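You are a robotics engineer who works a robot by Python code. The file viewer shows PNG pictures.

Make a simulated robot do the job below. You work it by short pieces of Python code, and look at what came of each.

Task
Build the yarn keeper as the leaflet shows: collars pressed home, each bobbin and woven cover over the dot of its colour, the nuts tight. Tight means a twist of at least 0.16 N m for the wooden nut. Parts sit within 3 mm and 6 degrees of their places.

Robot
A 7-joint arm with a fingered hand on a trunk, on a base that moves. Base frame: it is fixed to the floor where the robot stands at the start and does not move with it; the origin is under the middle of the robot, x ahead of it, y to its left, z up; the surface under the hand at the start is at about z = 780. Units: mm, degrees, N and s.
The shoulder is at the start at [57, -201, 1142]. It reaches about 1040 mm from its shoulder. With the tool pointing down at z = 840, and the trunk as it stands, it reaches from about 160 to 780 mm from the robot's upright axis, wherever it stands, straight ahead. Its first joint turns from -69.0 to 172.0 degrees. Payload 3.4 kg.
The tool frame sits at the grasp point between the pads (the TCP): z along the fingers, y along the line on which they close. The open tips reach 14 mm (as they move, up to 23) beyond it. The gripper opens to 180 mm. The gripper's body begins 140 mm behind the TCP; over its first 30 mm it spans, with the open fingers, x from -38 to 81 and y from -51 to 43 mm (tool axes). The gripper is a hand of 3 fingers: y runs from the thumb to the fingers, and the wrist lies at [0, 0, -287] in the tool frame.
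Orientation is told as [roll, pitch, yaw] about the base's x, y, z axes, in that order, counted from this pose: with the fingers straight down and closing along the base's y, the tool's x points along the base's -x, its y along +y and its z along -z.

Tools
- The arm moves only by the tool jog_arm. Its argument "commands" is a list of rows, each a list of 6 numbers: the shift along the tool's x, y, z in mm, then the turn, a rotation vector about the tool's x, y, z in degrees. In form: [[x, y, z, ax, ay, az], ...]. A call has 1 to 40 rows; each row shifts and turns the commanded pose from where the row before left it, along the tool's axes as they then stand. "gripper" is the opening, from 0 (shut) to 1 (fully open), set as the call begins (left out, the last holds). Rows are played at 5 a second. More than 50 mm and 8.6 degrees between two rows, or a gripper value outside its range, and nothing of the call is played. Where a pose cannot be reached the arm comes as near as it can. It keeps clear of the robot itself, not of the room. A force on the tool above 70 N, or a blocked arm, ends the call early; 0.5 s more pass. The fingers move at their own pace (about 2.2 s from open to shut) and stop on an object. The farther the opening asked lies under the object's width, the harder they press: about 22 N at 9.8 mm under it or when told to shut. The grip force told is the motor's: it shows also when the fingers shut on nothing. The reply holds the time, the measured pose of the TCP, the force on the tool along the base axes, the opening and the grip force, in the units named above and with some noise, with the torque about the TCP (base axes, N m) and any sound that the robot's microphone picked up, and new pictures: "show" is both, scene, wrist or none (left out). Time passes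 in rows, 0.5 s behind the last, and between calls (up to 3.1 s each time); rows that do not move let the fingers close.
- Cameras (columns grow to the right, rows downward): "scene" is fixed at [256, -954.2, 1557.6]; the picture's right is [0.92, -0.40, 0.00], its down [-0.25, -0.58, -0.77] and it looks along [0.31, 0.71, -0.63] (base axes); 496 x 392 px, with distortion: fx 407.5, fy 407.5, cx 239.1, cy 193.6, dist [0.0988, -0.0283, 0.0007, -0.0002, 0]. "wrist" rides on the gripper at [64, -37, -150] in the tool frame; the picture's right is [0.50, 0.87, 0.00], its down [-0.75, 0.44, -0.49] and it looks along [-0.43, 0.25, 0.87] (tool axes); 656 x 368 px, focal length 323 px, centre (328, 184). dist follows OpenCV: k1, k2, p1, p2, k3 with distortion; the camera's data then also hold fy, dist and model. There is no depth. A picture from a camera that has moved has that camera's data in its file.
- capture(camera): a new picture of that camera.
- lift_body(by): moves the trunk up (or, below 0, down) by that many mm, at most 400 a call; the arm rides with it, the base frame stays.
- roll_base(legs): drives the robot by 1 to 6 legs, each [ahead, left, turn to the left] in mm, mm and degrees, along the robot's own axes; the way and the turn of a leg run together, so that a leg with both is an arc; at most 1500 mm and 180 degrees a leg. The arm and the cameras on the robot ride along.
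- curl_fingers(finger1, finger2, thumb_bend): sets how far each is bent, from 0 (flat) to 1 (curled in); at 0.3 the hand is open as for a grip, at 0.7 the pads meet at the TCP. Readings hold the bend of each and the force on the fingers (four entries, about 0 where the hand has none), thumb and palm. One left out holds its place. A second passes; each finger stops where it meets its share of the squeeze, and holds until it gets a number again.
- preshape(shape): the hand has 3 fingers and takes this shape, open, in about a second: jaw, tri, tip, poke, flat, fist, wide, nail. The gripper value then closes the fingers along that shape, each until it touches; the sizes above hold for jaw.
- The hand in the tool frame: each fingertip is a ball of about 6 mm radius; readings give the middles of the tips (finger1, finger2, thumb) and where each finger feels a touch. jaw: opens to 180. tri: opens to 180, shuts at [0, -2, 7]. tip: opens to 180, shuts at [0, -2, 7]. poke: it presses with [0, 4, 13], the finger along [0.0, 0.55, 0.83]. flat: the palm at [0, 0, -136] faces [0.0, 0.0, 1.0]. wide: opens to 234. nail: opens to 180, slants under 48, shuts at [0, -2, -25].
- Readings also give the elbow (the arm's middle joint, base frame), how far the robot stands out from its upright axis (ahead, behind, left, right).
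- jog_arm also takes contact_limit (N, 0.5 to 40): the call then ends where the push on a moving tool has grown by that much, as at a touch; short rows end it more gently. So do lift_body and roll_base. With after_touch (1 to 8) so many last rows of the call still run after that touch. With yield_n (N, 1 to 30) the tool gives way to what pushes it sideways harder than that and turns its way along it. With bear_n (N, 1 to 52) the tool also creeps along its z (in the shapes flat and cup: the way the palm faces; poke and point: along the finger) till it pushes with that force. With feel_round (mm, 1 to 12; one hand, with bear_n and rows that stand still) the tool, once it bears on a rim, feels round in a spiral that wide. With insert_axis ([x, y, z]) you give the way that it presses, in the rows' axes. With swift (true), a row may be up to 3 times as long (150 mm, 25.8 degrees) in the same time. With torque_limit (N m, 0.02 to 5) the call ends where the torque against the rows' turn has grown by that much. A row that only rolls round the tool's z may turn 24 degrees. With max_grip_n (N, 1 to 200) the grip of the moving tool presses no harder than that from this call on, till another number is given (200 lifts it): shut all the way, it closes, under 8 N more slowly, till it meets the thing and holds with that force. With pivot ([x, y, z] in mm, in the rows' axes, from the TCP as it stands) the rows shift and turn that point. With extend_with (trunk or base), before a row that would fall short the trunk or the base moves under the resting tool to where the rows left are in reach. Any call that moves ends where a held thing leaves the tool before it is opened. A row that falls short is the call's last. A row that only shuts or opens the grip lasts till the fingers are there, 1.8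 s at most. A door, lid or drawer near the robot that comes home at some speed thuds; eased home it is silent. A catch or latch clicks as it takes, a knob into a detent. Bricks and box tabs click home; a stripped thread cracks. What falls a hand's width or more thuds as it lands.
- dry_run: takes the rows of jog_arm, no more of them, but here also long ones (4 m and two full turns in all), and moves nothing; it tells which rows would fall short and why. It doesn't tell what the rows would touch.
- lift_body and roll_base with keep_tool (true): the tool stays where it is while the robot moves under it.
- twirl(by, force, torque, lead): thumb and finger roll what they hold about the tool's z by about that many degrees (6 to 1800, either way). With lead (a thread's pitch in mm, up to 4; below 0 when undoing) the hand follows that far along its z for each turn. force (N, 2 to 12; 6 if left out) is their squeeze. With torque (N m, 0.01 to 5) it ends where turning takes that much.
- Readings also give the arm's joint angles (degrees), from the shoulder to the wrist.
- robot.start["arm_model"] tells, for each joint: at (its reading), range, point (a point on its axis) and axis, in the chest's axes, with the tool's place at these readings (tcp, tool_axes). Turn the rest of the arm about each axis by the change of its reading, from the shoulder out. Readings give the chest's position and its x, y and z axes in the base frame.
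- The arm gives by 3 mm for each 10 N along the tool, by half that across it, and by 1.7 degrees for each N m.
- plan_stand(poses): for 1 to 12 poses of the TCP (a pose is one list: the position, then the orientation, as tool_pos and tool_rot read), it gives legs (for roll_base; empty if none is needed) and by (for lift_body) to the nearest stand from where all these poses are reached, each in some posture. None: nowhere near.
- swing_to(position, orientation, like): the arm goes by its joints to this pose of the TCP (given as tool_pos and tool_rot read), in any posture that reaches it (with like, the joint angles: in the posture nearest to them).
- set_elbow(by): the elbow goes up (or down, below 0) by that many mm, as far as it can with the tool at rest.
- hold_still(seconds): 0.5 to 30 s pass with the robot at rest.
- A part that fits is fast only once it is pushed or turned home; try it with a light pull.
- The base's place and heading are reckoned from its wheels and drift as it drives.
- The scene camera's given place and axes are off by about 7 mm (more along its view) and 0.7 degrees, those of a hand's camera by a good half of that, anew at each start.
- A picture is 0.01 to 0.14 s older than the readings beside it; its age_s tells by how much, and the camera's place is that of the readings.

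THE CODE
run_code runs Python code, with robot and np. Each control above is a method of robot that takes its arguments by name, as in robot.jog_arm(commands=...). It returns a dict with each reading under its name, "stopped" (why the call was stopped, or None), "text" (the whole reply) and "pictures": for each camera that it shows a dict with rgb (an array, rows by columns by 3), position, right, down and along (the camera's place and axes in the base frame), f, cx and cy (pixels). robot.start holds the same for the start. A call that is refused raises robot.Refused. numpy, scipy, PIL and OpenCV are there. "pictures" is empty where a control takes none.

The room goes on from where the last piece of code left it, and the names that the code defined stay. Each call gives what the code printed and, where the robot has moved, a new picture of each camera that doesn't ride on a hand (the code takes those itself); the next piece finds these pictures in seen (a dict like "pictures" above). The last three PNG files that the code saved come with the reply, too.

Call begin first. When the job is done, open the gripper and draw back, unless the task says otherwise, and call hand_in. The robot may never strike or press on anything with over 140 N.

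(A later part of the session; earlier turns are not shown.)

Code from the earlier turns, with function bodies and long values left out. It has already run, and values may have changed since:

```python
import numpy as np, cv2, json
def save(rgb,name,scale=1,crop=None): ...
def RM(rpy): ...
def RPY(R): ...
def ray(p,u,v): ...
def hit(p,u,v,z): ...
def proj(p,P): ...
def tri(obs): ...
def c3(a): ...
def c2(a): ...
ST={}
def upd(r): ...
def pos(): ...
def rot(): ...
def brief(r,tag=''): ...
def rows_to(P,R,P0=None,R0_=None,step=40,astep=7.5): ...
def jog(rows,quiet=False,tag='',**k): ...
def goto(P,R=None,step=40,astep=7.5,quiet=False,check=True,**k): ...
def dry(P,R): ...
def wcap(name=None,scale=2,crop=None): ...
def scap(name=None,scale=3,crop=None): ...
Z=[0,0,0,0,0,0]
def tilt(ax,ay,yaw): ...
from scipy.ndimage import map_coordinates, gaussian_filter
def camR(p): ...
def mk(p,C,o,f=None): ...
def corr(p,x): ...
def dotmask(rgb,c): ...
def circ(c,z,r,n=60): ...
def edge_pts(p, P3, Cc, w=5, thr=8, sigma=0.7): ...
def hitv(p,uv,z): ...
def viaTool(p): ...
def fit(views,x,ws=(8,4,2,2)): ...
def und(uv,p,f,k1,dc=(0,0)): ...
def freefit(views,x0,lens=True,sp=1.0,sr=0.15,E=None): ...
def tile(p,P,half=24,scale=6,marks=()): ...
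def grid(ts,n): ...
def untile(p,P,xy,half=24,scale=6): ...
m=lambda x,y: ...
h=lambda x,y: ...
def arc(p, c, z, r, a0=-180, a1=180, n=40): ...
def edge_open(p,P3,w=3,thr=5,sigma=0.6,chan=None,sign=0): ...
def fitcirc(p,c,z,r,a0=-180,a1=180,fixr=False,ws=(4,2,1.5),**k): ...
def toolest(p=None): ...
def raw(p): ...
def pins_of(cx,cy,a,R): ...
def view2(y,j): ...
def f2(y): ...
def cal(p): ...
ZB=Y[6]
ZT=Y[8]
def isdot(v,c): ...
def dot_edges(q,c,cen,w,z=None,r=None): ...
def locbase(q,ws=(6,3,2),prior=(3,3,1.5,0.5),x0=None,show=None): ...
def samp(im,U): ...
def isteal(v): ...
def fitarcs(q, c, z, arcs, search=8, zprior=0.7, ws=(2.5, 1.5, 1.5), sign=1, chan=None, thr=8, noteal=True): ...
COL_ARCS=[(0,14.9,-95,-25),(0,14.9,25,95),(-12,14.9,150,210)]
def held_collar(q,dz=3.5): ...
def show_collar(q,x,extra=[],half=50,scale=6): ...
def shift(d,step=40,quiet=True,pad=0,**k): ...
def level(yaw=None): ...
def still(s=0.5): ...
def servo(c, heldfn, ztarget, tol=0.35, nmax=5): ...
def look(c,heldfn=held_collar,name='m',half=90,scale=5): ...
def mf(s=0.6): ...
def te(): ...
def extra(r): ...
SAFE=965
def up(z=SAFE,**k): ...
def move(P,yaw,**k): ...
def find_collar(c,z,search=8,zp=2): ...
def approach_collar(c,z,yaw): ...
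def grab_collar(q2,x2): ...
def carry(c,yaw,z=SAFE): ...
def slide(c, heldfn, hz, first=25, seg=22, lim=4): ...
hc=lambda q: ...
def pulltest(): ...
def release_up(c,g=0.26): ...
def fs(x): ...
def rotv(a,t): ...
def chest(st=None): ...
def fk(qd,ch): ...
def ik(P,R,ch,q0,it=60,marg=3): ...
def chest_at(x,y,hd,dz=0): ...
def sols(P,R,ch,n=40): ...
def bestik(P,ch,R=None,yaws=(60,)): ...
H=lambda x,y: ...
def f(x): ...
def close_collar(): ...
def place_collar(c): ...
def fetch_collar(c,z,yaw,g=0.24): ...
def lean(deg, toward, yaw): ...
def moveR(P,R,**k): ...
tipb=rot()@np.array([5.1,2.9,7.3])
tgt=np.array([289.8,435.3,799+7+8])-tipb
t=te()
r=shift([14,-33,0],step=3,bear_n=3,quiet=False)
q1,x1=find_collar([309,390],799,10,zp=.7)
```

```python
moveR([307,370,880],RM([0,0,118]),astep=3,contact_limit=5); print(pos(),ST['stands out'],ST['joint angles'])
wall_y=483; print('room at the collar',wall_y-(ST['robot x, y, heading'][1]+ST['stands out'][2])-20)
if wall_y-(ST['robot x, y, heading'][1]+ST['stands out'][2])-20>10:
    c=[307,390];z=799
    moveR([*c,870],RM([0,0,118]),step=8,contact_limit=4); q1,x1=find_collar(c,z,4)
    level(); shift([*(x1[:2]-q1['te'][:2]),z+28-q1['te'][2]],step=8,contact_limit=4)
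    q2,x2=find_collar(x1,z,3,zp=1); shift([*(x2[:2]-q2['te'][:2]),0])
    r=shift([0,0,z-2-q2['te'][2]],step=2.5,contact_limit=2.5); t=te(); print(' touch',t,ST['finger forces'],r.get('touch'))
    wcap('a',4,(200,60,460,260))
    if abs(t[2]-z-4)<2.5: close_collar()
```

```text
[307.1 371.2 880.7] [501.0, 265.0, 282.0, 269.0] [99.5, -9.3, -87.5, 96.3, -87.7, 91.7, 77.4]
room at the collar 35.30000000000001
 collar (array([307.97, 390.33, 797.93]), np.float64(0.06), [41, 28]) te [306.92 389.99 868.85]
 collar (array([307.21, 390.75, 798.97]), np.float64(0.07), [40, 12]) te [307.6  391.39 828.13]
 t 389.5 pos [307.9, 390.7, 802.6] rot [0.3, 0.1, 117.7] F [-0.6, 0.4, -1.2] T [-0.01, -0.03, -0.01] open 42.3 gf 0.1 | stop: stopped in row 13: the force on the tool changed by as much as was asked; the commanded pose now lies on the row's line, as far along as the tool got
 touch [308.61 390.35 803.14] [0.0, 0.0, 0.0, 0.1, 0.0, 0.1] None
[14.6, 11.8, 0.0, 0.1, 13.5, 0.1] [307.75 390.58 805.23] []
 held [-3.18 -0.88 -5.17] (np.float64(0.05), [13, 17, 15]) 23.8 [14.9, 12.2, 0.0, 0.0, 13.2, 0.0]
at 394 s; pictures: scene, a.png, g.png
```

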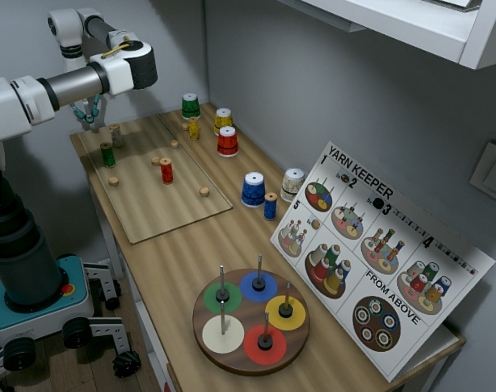

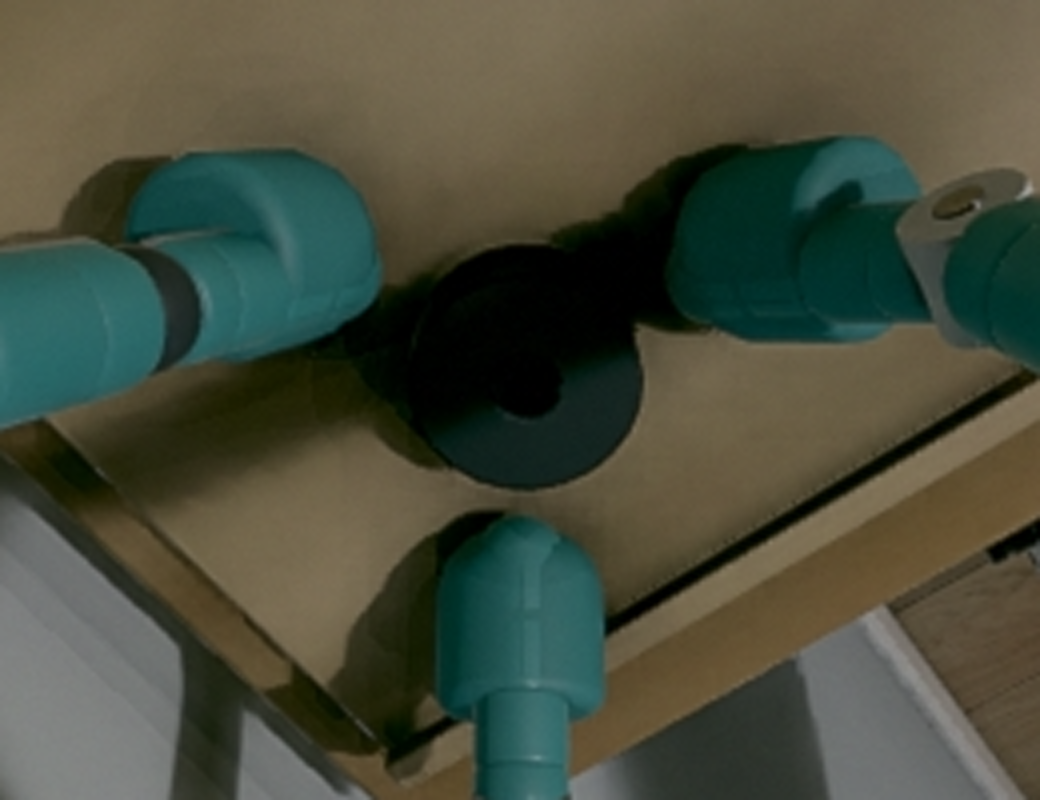

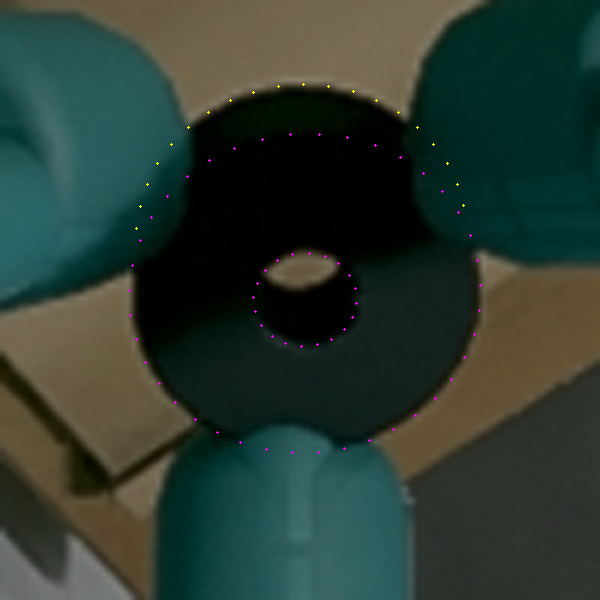

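```python
shift([0,-20,SAFE-pos()[2]],step=25); move([450,100,SAFE],105); move([490,-300,SAFE],105); carry('w',104.6); print(ST['joint angles'])
def place_collar(c,dz=3.6):
    q,a,pc,d=servo(c,lambda q:held_collar(q,dz),17,tol=0.45)
    off=a[0]-q['te']
    if np.linalg.norm(d[:2])>0.9: print('not centred'); return False
    hc=lambda q:fitarcs(q,q['te']+off,q['te'][2]+off[2],COL_ARCS,search=1.6,zprior=0.3)
    if not slide(c,hc,17): return False
    r=shift([0,0,-13],step=1,contact_limit=8); print(mf(),te(),ST['finger forces'],extra(r))
    return 'snap' in r['text']
ok=place_collar('w',5.5); print(ok)
if ok and pulltest(): release_up('w')
print(ST['joint angles'])
```

```text
[96.0, 89.7, -71.0, 73.3, -95.6, 107.3, -31.7]
 servo [  0.53   1.67 -33.17] | base [-3.21 -0.8   0.84 -0.28] 172 0.12 | held [-2.77  0.17 -5.44] (np.float64(0.03), [17, 17, 15]) te [ 422.8  -516.7   963.85] 23.4
 servo [-0.31 -1.54 -0.27] | base [-2.65 -0.6  -0.5  -0.29] 183 0.11 | held [-2.75  0.12 -5.23] (np.float64(0.06), [16, 17, 15]) te [ 424.18 -513.24  929.4 ] 23.5
 servo [0.03 0.53 0.33] | base [-1.81 -1.7   0.51 -0.24] 190 0.1 | held [-2.83  0.07 -5.02] (np.float64(0.06), [17, 17, 15]) te [ 424.77 -516.4   929.6 ] 23.8
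 servo [0.   0.48 0.43] | base [-1.77 -1.71  0.5  -0.24] 184 0.11 | held [-2.81  0.11 -5.14] (np.float64(0.06), [17, 17, 15]) te [ 424.82 -516.4   929.6 ] 23.7
 servo [0.35 0.02 0.24] | base [-1.77 -1.74  0.55 -0.24] 186 0.1 | held [-2.77  0.13 -5.19] (np.float64(0.05), [17, 17, 15]) te [ 424.42 -516.    929.9 ] 23.7
 look: pin-held [ 0.36 -0.25] held z over base 94.88423763980913 | base [-2.01 -0.37  0.1  -0.23] 173 0.09 | held [-2.97  0.09 -5.02] (np.float64(0.07), [17, 17, 15]) te [ 424.39 -514.33  904.33] 24.3
 F [-0.51  0.04 -0.18] []
 look: pin-held [ 0.3  -0.41] held z over base 73.86073694019767 | base [-2.15 -0.83  0.19 -0.24] 171 0.07 | held [-3.39  0.13 -5.02] (np.float64(0.06), [16, 17, 15]) te [ 424.73 -514.66  883.39] 24.0
 F [-1.46  0.43  0.02] []
 look: pin-held [ 0.79 -0.06] held z over base 50.83514208266623 | base [-2.63 -0.62  0.27 -0.18] 177 0.08 | held [-3.17  0.18 -5.34] (np.float64(0.09), [16, 17, 15]) te [ 423.55 -514.93  860.77] 23.8
 F [-0.68  1.81  0.84] []
 look: pin-held [ 1.11 -0.21] held z over base 29.267001860323845 | base [-1.72 -0.24 -0.31 -0.2 ] 154 0.1 | held [-2.99  0.07 -5.22] (np.float64(0.05), [17, 17, 15]) te [ 423.96 -514.27  838.49] 24.3
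 F [0.19 0.28 0.03] []
 look: pin-held [ 0.84 -0.06] held z over base 16.83824300878816 | base [-2.94 -0.24  0.54 -0.26] 126 0.1 | held [-3.03  0.08 -5.05] (np.float64(0.07), [17, 17, 15]) te [ 423.03 -514.34  826.75] 23.9
 F [-0.11  1.01 -0.08] []
 t 426.2 pos [423.6, -514.6, 818.9] rot [0.2, -0.3, 104.4] F [-0.9, 0.7, 2.9] T [-0.02, 0.01, 0.02] open 24.2 gf 13.5 | stop: stopped in row 13: the force on the tool changed by as much as was asked; the commanded pose now lies on the row's line, as far along as the tool got
[-0.43  1.34  2.78] [ 424.06 -514.43  818.89] [15.8, 12.4, 0.0, 0.0, 12.9, 0.0] ['heard: snap', "stopped in row 13: the force on the tool changed by as much as was asked; the commanded pose now lies on the row's line, as far along as the tool got"]
True
 pull 3 [ 0.7   2.04 -3.27] [ 424.31 -514.6   819.5 ]
 released [] [ 423.2 -513.4  964. ]
[90.2, 89.8, -65.2, 73.7, -95.4, 107.3, -31.4]
at 436 s; pictures: scene, m.png
```

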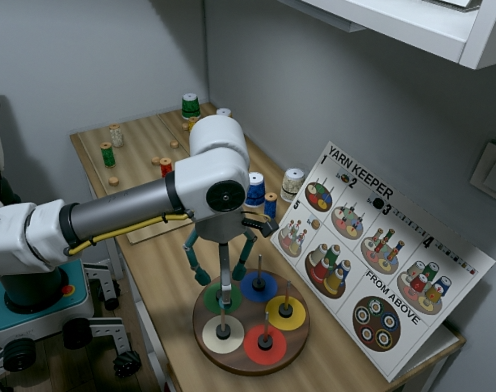

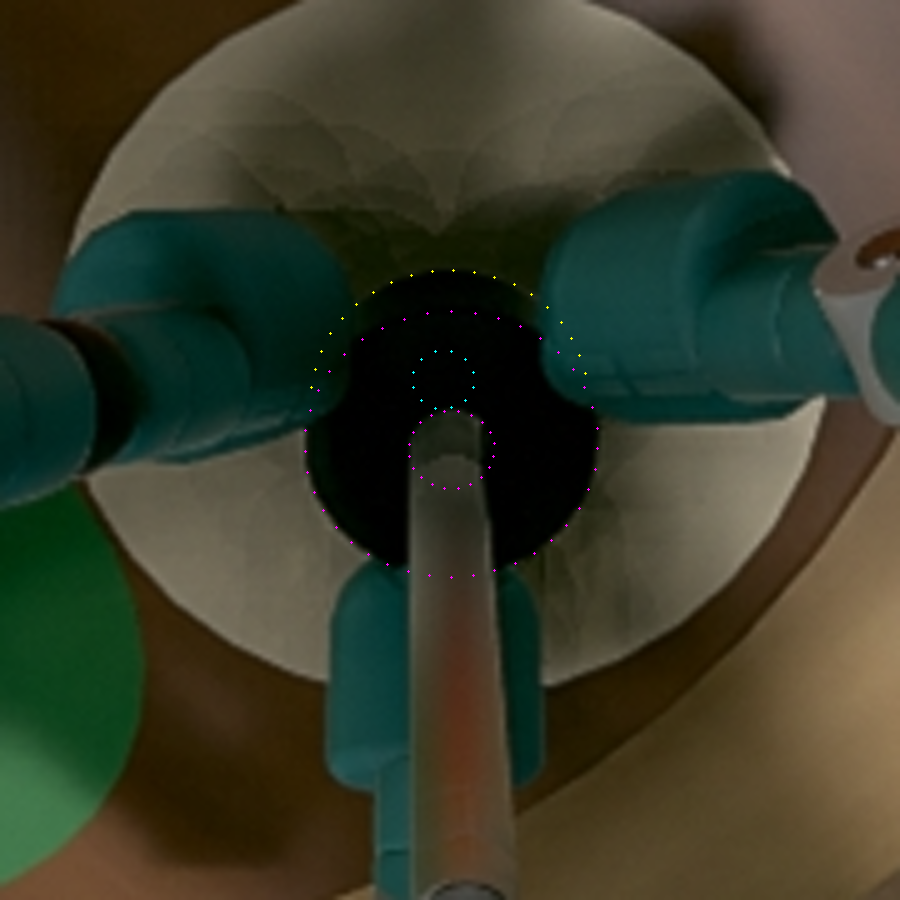

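```python
move([500,-300,SAFE],70); move([470,42.5,SAFE],60,gripper=0.45); print(ST['joint angles'])
VB=[]
for P,yaw in [([470,42.5,905],60),([470,42.5,905],150),([420,42.5,905],20)]:
    move(P,yaw,step=25); still(0.6); VB.append(wcap())
save(grid([tile(cal(p),[470,42.5,835],70,4,[(circ([470,42.5],865,17,30),(255,0,255)),(circ([470,42.5],787,17,30),(0,255,255))]) for p in VB],3),'m.png')
```

```text
[100.0, 40.9, -77.5, 107.2, -83.6, 103.2, 97.1]
at 451 s; pictures: scene, m.png
```

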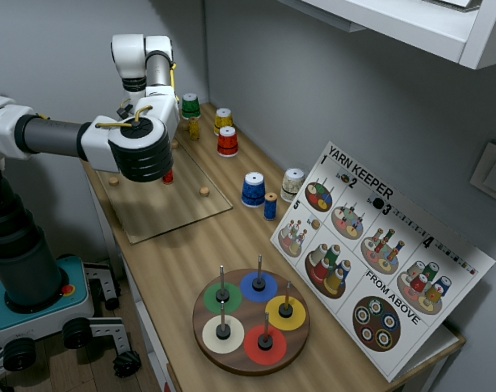

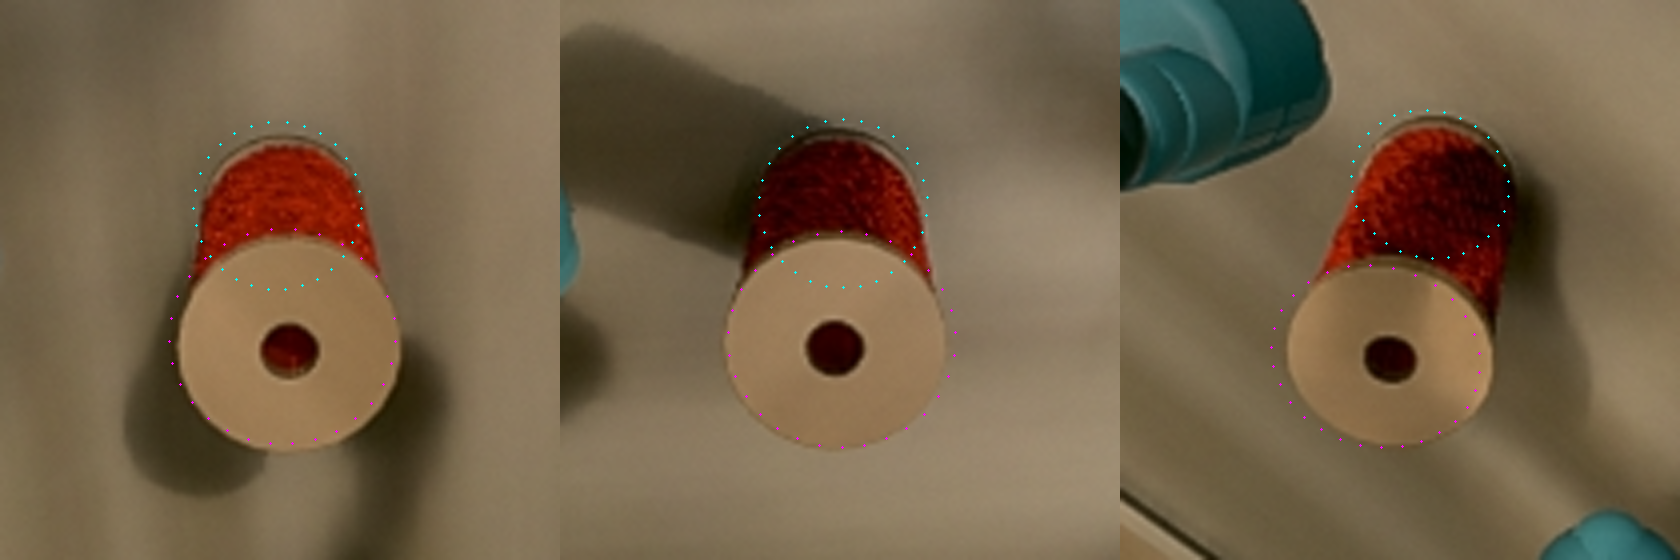

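```python
X,res=tri([(cal(p),*untile(cal(p),[470,42.5,835],xy,70,4)) for p,xy in zip(VB,[(289,350),(835,347),(1390,359)])]); print(X,res)
for p in VB:
    q=cal(p); print(fitcirc(q,X,X[2],17,-100,100,ws=(3,2,1.5)),fitcirc(q,X,X[2],4.4,ws=(1.5,1.5),sign=1),fitcirc(q,X,787.3,17,120,240,ws=(2,1.5),sign=1,fixr=True))
```

```text
[468.89  44.02 863.98] [array([ 0.1, -0.5]), array([-0.8,  0.3]), array([-0.5, -0. ])]
(array([468.93,  44.35,  16.92]), np.float64(0.11), 40) (array([468.9 ,  44.55,   4.39]), np.float64(0.05), 40) (array([469.28,  44.58,  17.  ]), np.float64(0.17), 37)
(array([468.34,  43.51,  16.55]), np.float64(0.13), 40) (array([468.88,  43.57,   4.34]), np.float64(0.05), 40) (array([468.61,  43.28,  17.  ]), np.float64(0.13), 37)
(array([468.54,  44.11,  16.84]), np.float64(0.07), 40) (array([468.74,  44.28,   4.34]), np.float64(0.05), 40) (array([469.22,  44.45,  17.  ]), np.float64(0.08), 40)
at 451 s; pictures: none, as the robot has not moved
```

```python
HB=76.3
BTOP=[(0,4.35,-180,180,1),(0,16.85,-100,100,0)]
def hole_coarse(q,c,z,r=4.35,search=12):
    im=gaussian_filter(q['rgb'].astype(float),(0.7,0.7,0))[...,1:2]; best=None
    for dx in np.arange(-search,search+.1,1):
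        for dy in np.arange(-search,search+.1,1):
            cc=np.array(c[:2])+[dx,dy]
            d=(samp(im,proj(q,circ(cc,z,r+1.6,16)))-samp(im,proj(q,circ(cc,z,r-1.6,16))))[:,0]
            sc=np.sum(np.sign(d)*np.sqrt(np.abs(d)))
            if best is None or sc>best[0]: best=(sc,cc)
    return best[1],best[0]
def fit_bob(q,c,z,search=12,zp=1.0):
    cc,sc=hole_coarse(q,c,z,search=search)
    return fitarcs(q,cc,z,BTOP,search=0,zprior=zp,ws=(2,1.5,1.2),thr=5)
def fit_foot(q,top,search=3.2):
    return fitarcs(q,top,top[2]-HB,[(0,16.9,125,235,1)],search=search,zprior=0.02,ws=(1.5,1.2),thr=4)
def show_bob(q,x,foot=None,extra=[],half=80,scale=4):
    f=x-[0,0,HB] if foot is None else foot
    return tile(q,(x+f)/2,half,scale,[(circ(x,x[2],4.35,16),(255,0,255)),(circ(x,x[2],16.9,36),(255,0,255)),(arc(q,f,f[2],16.9,90,270,16),(0,255,255))]+extra)
def find_bob(c,z,search=12):
    still(); q=cal(wcap()); a=fit_bob(q,c,z,search); print(' bobbin',a,'te',q['te']); return q,a[0]
def held_bob(q,dz=25,verbose=False):
    t=fit_bob(q,q['te'],q['te'][2]+dz,8,zp=0.7); f=fit_foot(q,t[0])
    if verbose: print(' top',t[0]-q['te'],t[1:],'foot-top',f[0]-t[0],f[1:])
    return t,f
def fetch_bob(c,z,yaw,g=0.29,first=True):
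    if first: move([*c,SAFE],yaw,gripper=g)
    move([*c,z+45],yaw,step=25,gripper=g); level()
    q1,x1=find_bob(c,z)
    shift([*(x1[:2]-q1['te'][:2]),z+20-q1['te'][2]],step=15)
    q2,x2=find_bob(x1,z,4)
    save(grid([show_bob(q1,x1),show_bob(q2,x2)],2),'m.png')
    if np.linalg.norm(x2[:2]-x1[:2])>2.5 or np.linalg.norm(x2[:2]-q2['te'][:2])>4: print('moved?'); return False
    r=shift([*(x2[:2]-q2['te'][:2]),z-25-q2['te'][2]],step=5,contact_limit=2.5)
    if r['stopped']: return False
    q3,x3=find_bob(x2,z,4); 
    if np.linalg.norm(x3[:2]-x2[:2])>2.5: print('moved?'); return False
    shift([*(x3[:2]-q3['te'][:2]),0]); t=te()
    r=jog([Z]*7,gripper=0,max_grip_n=10,quiet=True); print(ST['finger forces'],t,ST['opening'],extra(r))
    r=jog([[0,0,-8,0,0,0]]*3,quiet=True); still()
    q=cal(wcap()); t,f=held_bob(q,z-t[2],True); save(show_bob(q,t[0],f[0],half=90,scale=5),'g.png'); return True
ok=fetch_bob([468.9,44.1],864,56.5,first=False); print(ok)
```

```text
bobbin (array([469.73,  44.75, 864.19]), np.float64(0.06), [90, 50]) te [468.37  45.4  909.92]
 bobbin (array([469.21,  43.85, 863.98]), np.float64(0.06), [90, 49]) te [469.47  44.13 882.58]
 bobbin (array([469.3 ,  43.93, 864.18]), np.float64(0.08), [90, 50]) te [470.17  42.92 839.53]
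[6.5, 6.0, 0.0, 0.0, 6.5, 0.1] [469.76  44.93 840.46] 28.4 []
 top [-1.65 -0.38 23.98] (np.float64(0.09), [90, 50]) foot-top [  0.64   2.97 -76.3 ] (np.float64(0.08), [27])
True
at 464 s; pictures: scene, m.png, g.png
```

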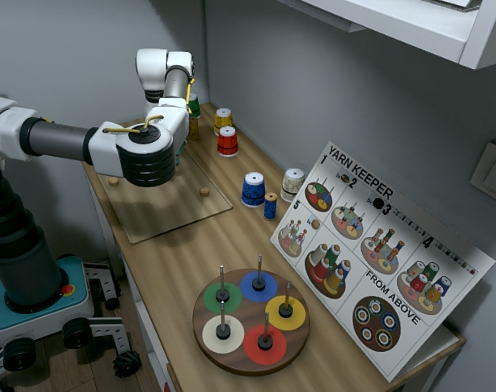

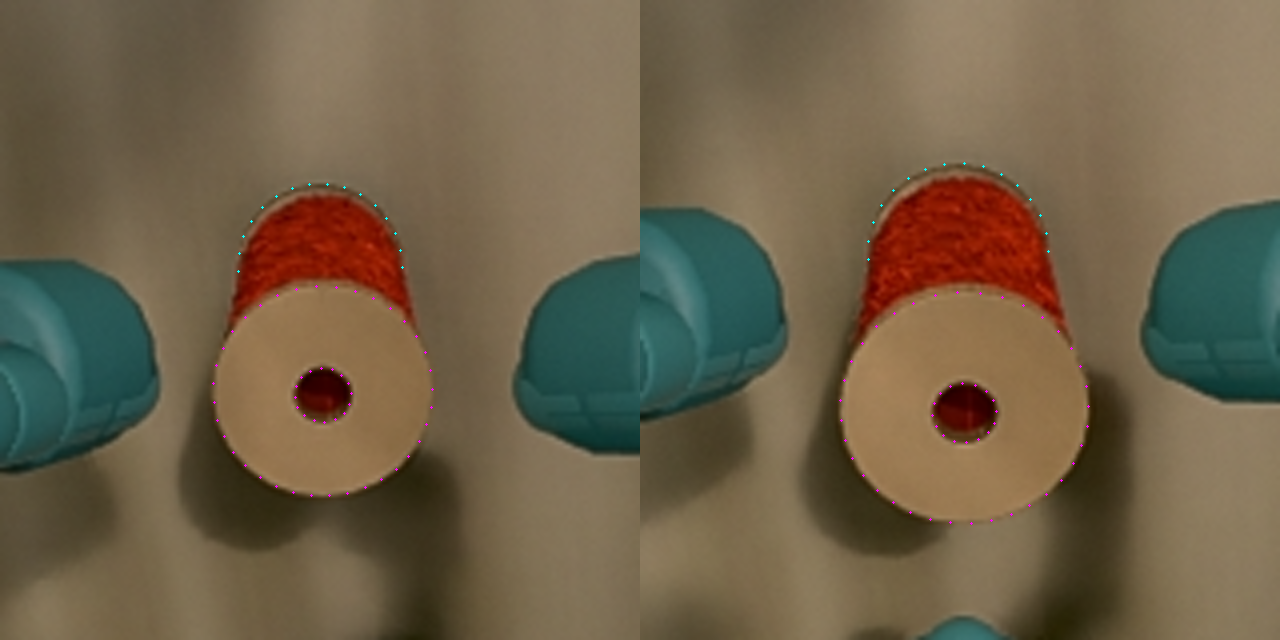

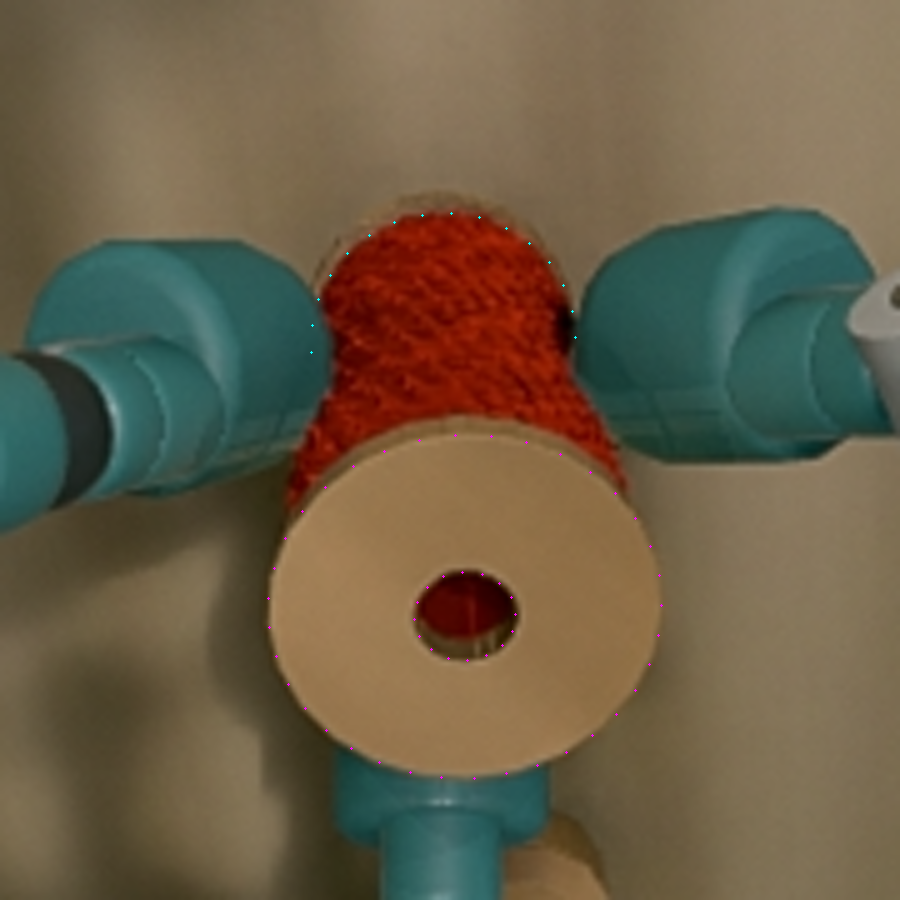

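```python
for p in VB:
    q=cal(p); t=fit_bob(q,X,864,4)[0]
    e=edge_open(q,arc(q,t,t[2]-HB+4,15.3,125,235),w=1.5,sign=1,chan=[-.3,.8,.5]); r_=np.linalg.norm(hitv(q,e,t[2]-HB+4)[:,:2]-t[:2],axis=1)
    e=edge_open(q,arc(q,t,t[2]-HB,16.9,125,235),w=1.2,sign=1); r2=np.linalg.norm(hitv(q,e,t[2]-HB)[:,:2]-t[:2],axis=1)
    print(np.median(r_),r_.std(),np.median(r2),r2.std())
SB=1010
up(SB); move([500,-300,SB],56.5); carry('r',56.5,SB); still(); print(ST['joint angles'],ST['opening'])
q=cal(wcap()); t,f=held_bob(q,24,True); pc,x,n,res=locbase(q); print(x,n,res)
save(show_bob(q,t[0],None,[(circ(pc['r'],ZT+x[2],3,12),(0,255,0))],half=90,scale=5),'g.png')
```

```text
15.296859769306153 0.2015059070131535 17.032811202669762 0.23241739734369743
15.133499317188996 0.13603844840805002 16.82762794369085 0.2362412191521804
15.216645117864 0.12550521063868772 16.89139412691884 0.09354271443690793
[110.1, 74.1, -76.7, 45.9, -107.1, 110.7, 2.1] 29.1
 top [-1.21 -0.52 24.57] (np.float64(0.12), [90, 50]) foot-top [ -0.82   1.99 -76.3 ] (np.float64(0.15), [19])
[-1.87 -0.4   0.48 -0.22] {'g': 29, 'b': 39, 'r': 59, 'y': 34, 'w': 45} 0.11
at 471 s; pictures: scene, g.png
```

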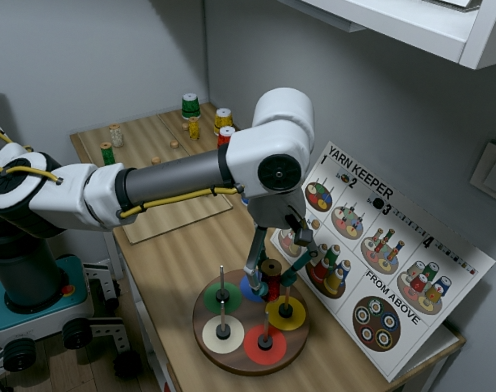

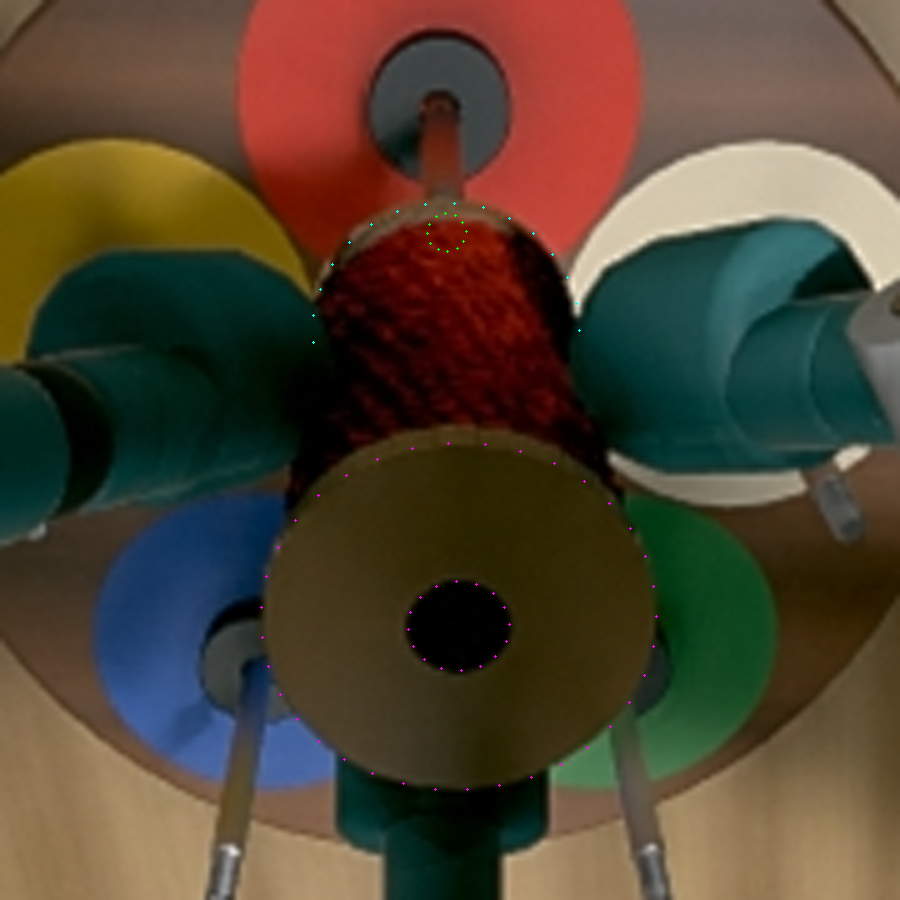

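```python
def fit_foot(q,top,search=2.4):
    return fitarcs(q,top,top[2]-HB,[(0,16.9,125,235,0),(4,15.2,135,225,0)],search=search,zprior=0.02,ws=(1.0,0.9),thr=8,noteal=False)
def hb(dz):
    def fn(q):
        t,f=held_bob(q,dz); fn.t=t; fn.f=f; return (f[0],f[1],f[2],'tilt',f[0][:2]-t[0][:2])
    return fn
fn=hb(24)
q,a,pc,d=servo('r',fn,5,tol=0.45)
save(show_bob(q,fn.t[0],fn.f[0],[(circ(pc['r'],ZT,3,12),(0,255,0)),(arc(q,fn.f[0],fn.f[0][2]+4,15.2,110,250,14),(255,255,0))],half=90,scale=5),'g.png')
```

```text
servo [ -1.36   2.04 -48.74] | base [-2.04 -0.35  0.6  -0.22] 210 0.11 | held [ -0.85  -1.1  -51.67] (np.float64(0.11), [24, 17], 'tilt', array([ 0.34, -0.53])) te [ 490.78 -570.7  1013.4 ] 29.1
 servo [ 0.28 -0.84  0.29] | base [-1.8  -0.98 -0.63 -0.1 ] 198 0.12 | held [ -0.35  -1.15 -51.75] (np.float64(0.11), [24, 15], 'tilt', array([ 0.89, -0.64])) te [ 489.04 -568.41  963.23] 29.1
 servo [ 0.12 -0.02 -0.37] | base [-2.37 -0.3   0.32 -0.17] 199 0.12 | held [ -0.82  -1.1  -51.42] (np.float64(0.15), [21, 18], 'tilt', array([ 0.12, -0.46])) te [ 489.   -568.59  964.5 ] 29.1
at 474 s; pictures: scene, g.png
```

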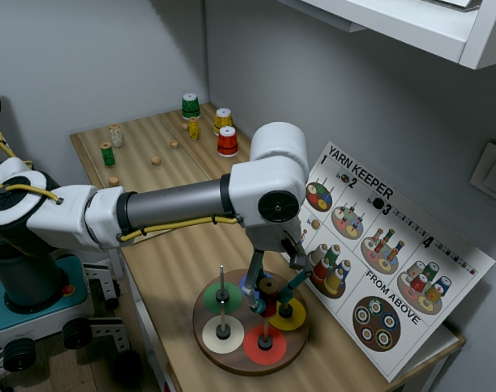

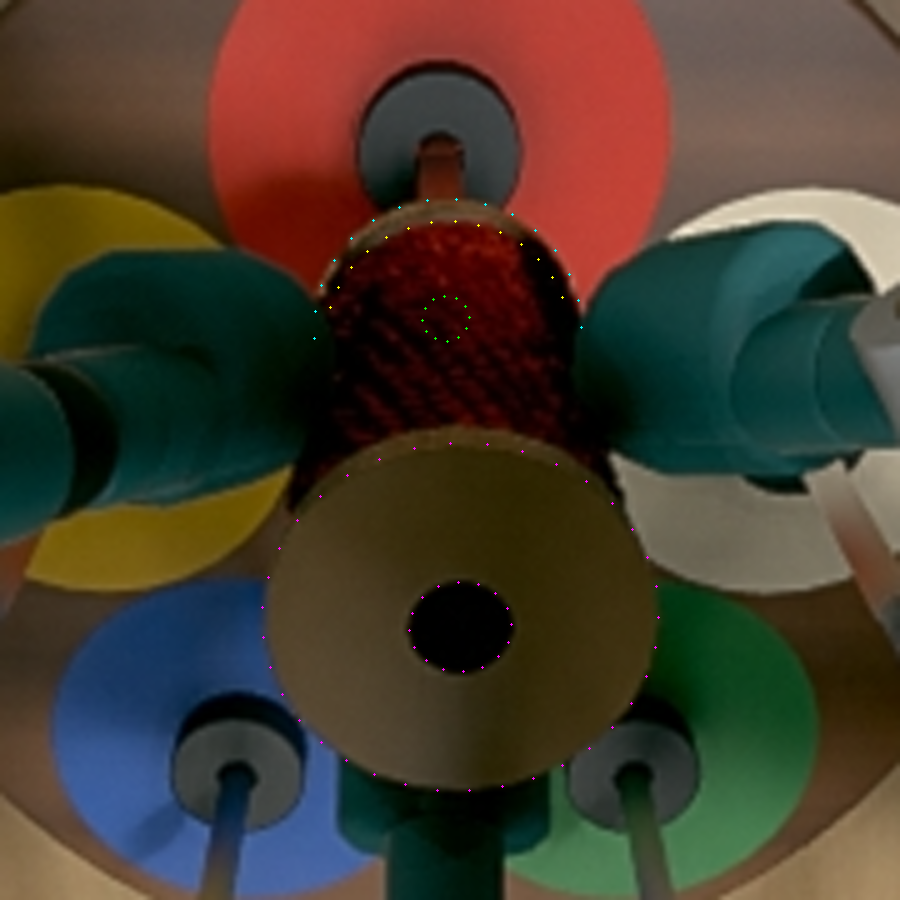

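```python
def lower(z_end,first=22,seg=25,lim=3.5,gain=0.25):
    # lower the TCP to z_end in parts; False if stopped before
    r=shift([0,0,-first],step=2,contact_limit=lim); F=mf(); t=te(); print(' F',F,t,extra(r)[:1])
    if r['stopped']: return False
    while t[2]-z_end>1.5:
        r=shift([F[0]*gain,F[1]*gain,-min(seg,t[2]-z_end)],step=4,contact_limit=lim); F=mf(); t=te(); print(' F',F,t,extra(r)[:1])
        if r['stopped']: return False
    return True
dzf=q['te'][2]-a[0][2]; zseat=ZB+12+dzf; print(zseat)
ok=lower(zseat+4)
if ok:
    r=shift([0,0,-11],step=1,contact_limit=3); print(mf(),te(),extra(r))
wcap('a',4,(220,40,440,280))
```

```text
867.7457592056321
 F [-0.22  0.   -0.04] [ 488.83 -569.15  941.55] []
 F [ 0.15 -0.06 -0.25] [ 489.74 -568.85  916.85] []
 F [ 0.22 -0.22 -0.14] [ 489.76 -569.68  890.76] []
 F [-0.08 -0.12  0.02] [ 489.92 -568.8   872.11] []
 t 486.6 pos [488.3, -568.5, 865.6] rot [-0.2, 0.4, 56.6] F [-0.2, -0.7, -0.7] T [-0.02, 0.0, 0.02] open 29.4 gf 8.6 | stop: stopped in row 8: the force on the tool changed by as much as was asked; the commanded pose now lies on the row's line, as far along as the tool got
[-0.21 -0.21  0.03] [ 488.87 -569.16  866.22] ["stopped in row 8: the force on the tool changed by as much as was asked; the commanded pose now lies on the row's line, as far along as the tool got"]
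at 487 s; pictures: scene, a.png
```

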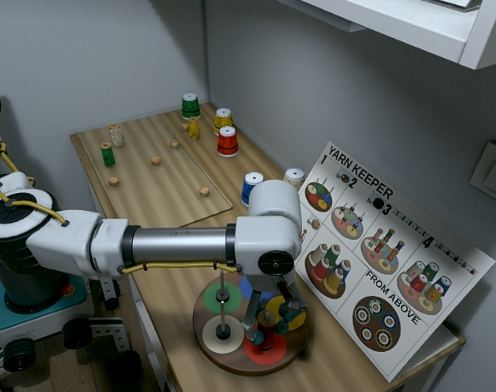

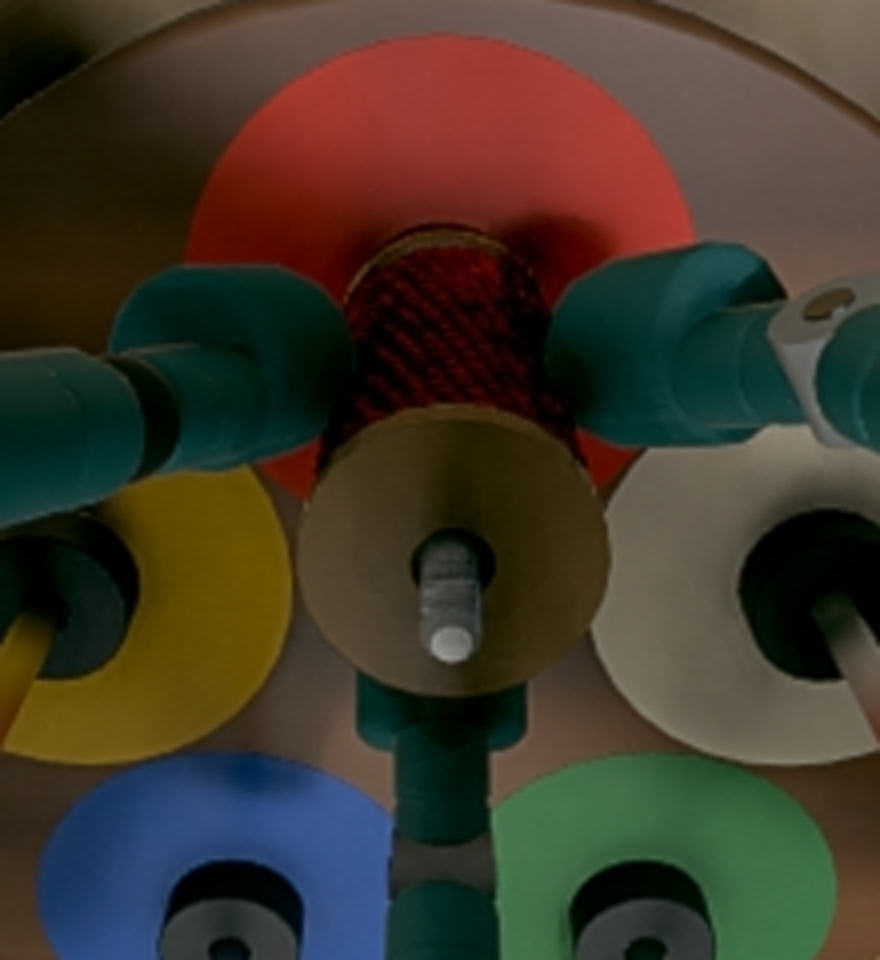

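```python
def release_bob(c):
    r=jog([Z]*6,gripper=0.29,quiet=True); r2=shift([0,0,SAFE-pos()[2]],step=20); print(' released',extra(r),extra(r2),pos())
release_bob('r')
move([500,-300,SAFE],65)
ok=fetch_bob([324.5,200],864,70); print(ok,ST['joint angles'])
```

```text
released [] [] [ 489.2 -568.1  967. ]
 bobbin (array([325.03, 200.18, 863.23]), np.float64(0.06), [90, 48]) te [323.99 198.3  908.42]
 bobbin (array([325.68, 200.16, 864.09]), np.float64(0.06), [90, 47]) te [326.12 200.01 884.47]
 bobbin (array([324.2 , 199.85, 863.57]), np.float64(0.08), [90, 50]) te [324.39 200.32 838.09]
[8.4, 8.5, 0.0, 0.1, 10.0, 0.1] [324.45 200.22 838.19] 29.9 []
 top [-0.98  0.81 25.35] (np.float64(0.07), [90, 49]) foot-top [ -0.46   0.77 -76.3 ] (np.float64(0.1), [13, 4])
True [95.9, 16.7, -87.5, 119.5, -89.8, 92.7, 122.9]
at 509 s; pictures: scene, m.png, g.png
```

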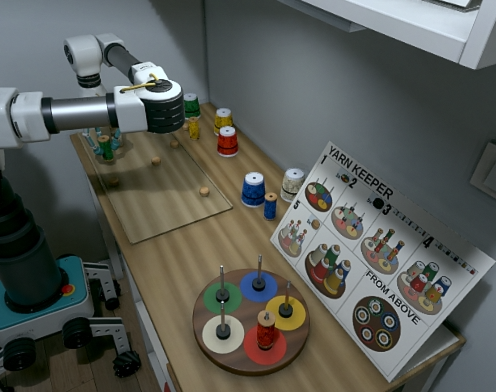

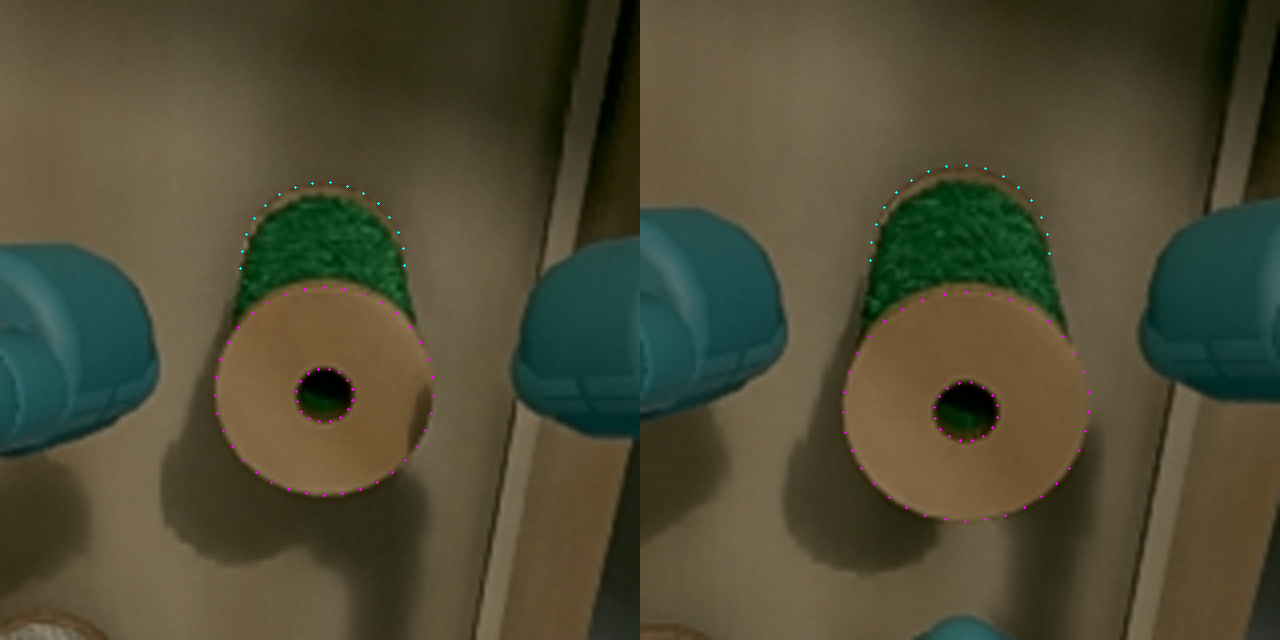

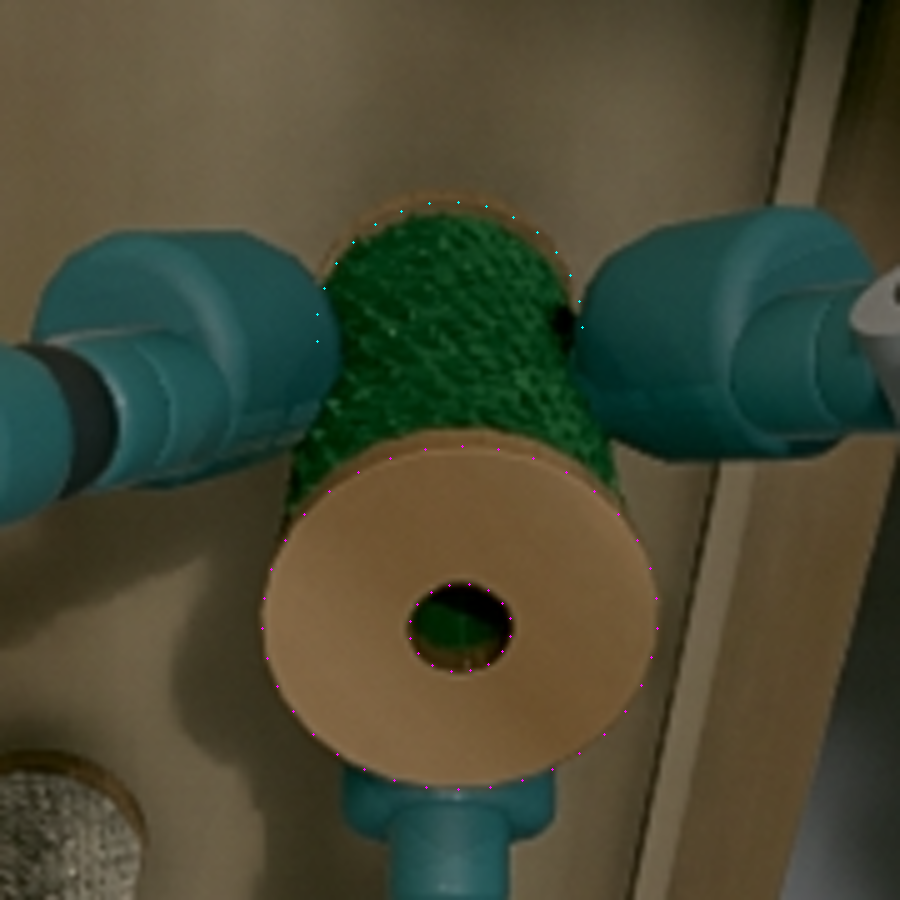

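```python
SB=995
YAW={'g':32.5,'b':80.4,'y':8.5,'r':56.5,'w':104.6}
def over_pin_bob(c,dz=25):
    up(SB); move([500,-280,SB],(YAW[c]+60)/2); carry(c,YAW[c],SB); print(ST['joint angles'],ST['opening'])
    fn=hb(dz); q,a,pc,d=servo(c,fn,5,tol=0.45)
    save(show_bob(q,fn.t[0],fn.f[0],[(circ(pc[c],ZT,3,12),(0,255,0)),(arc(q,fn.f[0],fn.f[0][2]+4,15.2,110,250,14),(255,255,0))],half=90,scale=5),'g.png')
    return q['te'][2]-a[0][2],d,a[4]
def seat_bob(c,dzf):
    zseat=ZB+10.5+dzf
    if not lower(zseat+4): return False
    r=shift([0,0,-10],step=1,contact_limit=3); t=te(); print(' seat',t,'expected',zseat,extra(r)[:1])
    wcap('a',4,(220,40,440,280))
    if r['stopped'] and abs(t[2]-zseat)<2.5: release_bob(c); return True
    return False
dzf,d,tl=over_pin_bob('g')
```

```text
[98.0, 84.7, -69.8, 81.6, -93.7, 110.9, 53.8] 30.9
 servo [ -3.44  -0.91 -30.8 ] | base [-1.94 -0.33 -0.51 -0.13] 200 0.1 | held [  0.69  -0.32 -49.74] (np.float64(0.09), [26, 19], 'tilt', array([0.06, 0.43])) te [ 456.42 -432.67  992.42] 30.9
 servo [ 0.26 -0.07 -0.18] | base [-2.02  0.27  0.26 -0.16] 198 0.11 | held [  0.73  -0.26 -49.57] (np.float64(0.13), [19, 18], 'tilt', array([0.11, 0.63])) te [ 452.63 -432.95  962.4 ] 30.9
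at 517 s; pictures: scene, g.png
```

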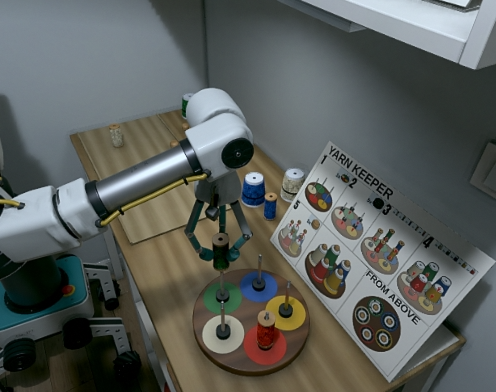

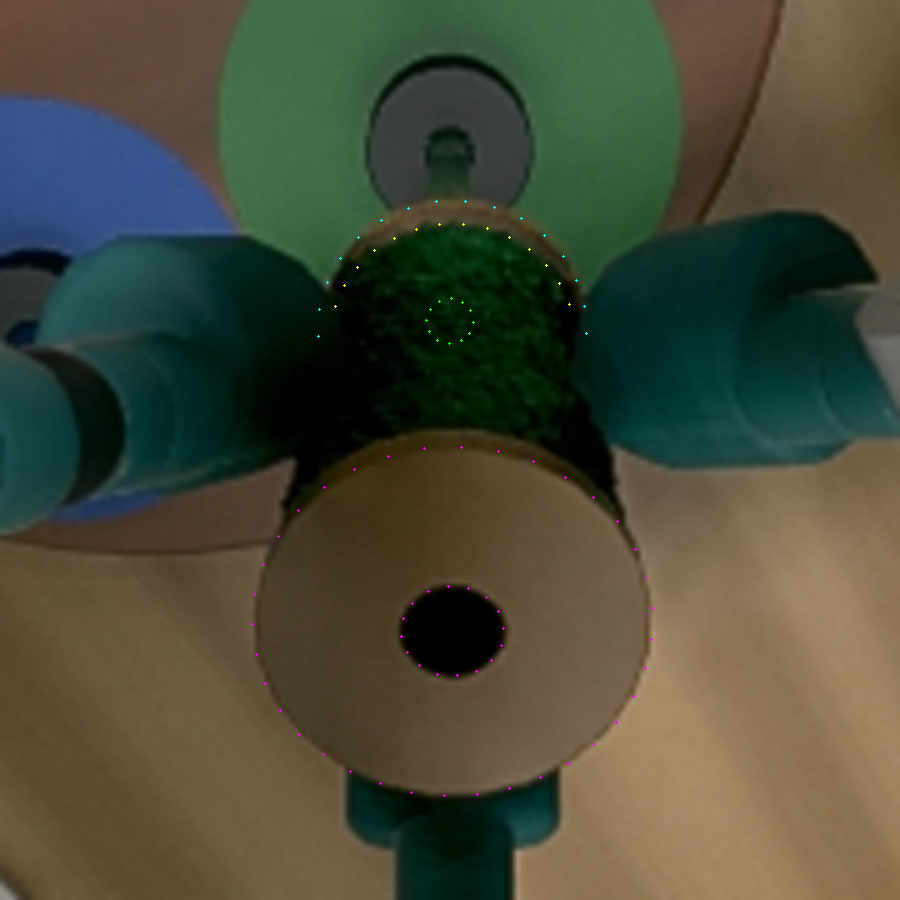

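```python
ok=seat_bob('g',dzf); print(ok)
if ok:
    move([500,-250,SAFE],65); print(ST['joint angles'])
    ok=fetch_bob([372.4,307.8],864,100); print(ok,ST['joint angles'])
    if ok: dzf,d,tl=over_pin_bob('w')
```

```text
F [ 0.43  0.2  -0.18] [ 452.75 -434.08  940.46] []
 F [ 0.13 -0.06 -0.44] [ 452.51 -433.37  915.26] []
 F [ 0.1   0.12 -0.43] [ 453.04 -434.19  889.58] []
 F [-0.38  0.29 -0.1 ] [ 452.61 -433.5   867.68] []
 t 529.8 pos [453.2, -435.1, 866.7] rot [-0.2, 0.0, 32.2] F [0.4, 0.5, 0.3] T [0.02, 0.02, -0.02] open 30.5 gf 9.9 | stop: stopped in row 6: the force on the tool changed by as much as was asked; the commanded pose now lies on the row's line, as far along as the tool got
 seat [ 452.52 -434.81  866.21] expected 864.3903668931138 ["stopped in row 6: the force on the tool changed by as much as was asked; the commanded pose now lies on the row's line, as far along as the tool got"]
 released [] [] [ 451.9 -434.2  964. ]
True
[91.0, 71.8, -66.8, 96.4, -90.1, 107.9, 49.1]
 bobbin (array([372.9 , 308.22, 863.89]), np.float64(0.1), [90, 50]) te [373.27 308.33 908.51]
 bobbin (array([371.94, 308.44, 864.09]), np.float64(0.1), [90, 50]) te [373.08 308.62 883.71]
 bobbin (array([373.43, 308.33, 864.19]), np.float64(0.08), [90, 49]) te [372.9  308.3  838.93]
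[6.0, 5.9, 0.0, 0.0, 6.7, 0.0] [372.56 308.5  838.93] 30.5 []
 top [ 0.49  2.17 25.56] (np.float64(0.11), [90, 50]) foot-top [ -2.42   1.45 -76.3 ] (np.float64(0.13), [19, 14])
True [97.7, 2.4, -89.5, 98.8, -89.4, 90.5, 86.4]
[102.8, 88.7, -72.3, 72.7, -97.6, 112.2, -32.3] 30.2
 servo [  1.31  -1.7  -32.76] | base [-2.48 -0.28 -0.16 -0.2 ] 172 0.09 | held [ -0.87   1.82 -49.93] (np.float64(0.11), [12, 13], 'tilt', array([-2.36, -0.16])) te [ 420.88 -514.55  994.92] 30.2
 servo [-0.54 -0.7   0.49] | base [-2.33 -0.21  0.41 -0.23] 178 0.09 | held [ -0.72   2.34 -49.92] (np.float64(0.17), [19, 13], 'tilt', array([-2.24,  0.34])) te [ 422.71 -515.98  962.23] 30.2
 servo [-1.76  0.53 -0.09] | base [-3.07 -0.58 -0.43 -0.17] 180 0.12 | held [  0.69   1.73 -49.86] (np.float64(0.16), [14, 13], 'tilt', array([-0.8 ,  0.12])) te [ 421.81 -517.03  961.92] 30.3
 servo [-1.08 -1.5  -0.27] | base [-2.47 -0.57  1.29 -0.22] 172 0.07 | held [  1.51   2.87 -49.88] (np.float64(0.07), [12, 12], 'tilt', array([0.06, 1.24])) te [ 420.88 -516.06  963.83] 30.3
 servo [ 1.1  -0.46  0.59] | base [-2.28 -1.4   0.71 -0.17] 177 0.09 | held [  1.6    2.84 -49.89] (np.float64(0.07), [13, 11], 'tilt', array([0.18, 1.2 ])) te [ 418.83 -517.97  962.39] 30.3
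at 564 s; pictures: scene, a.png, m.png, g.png
```

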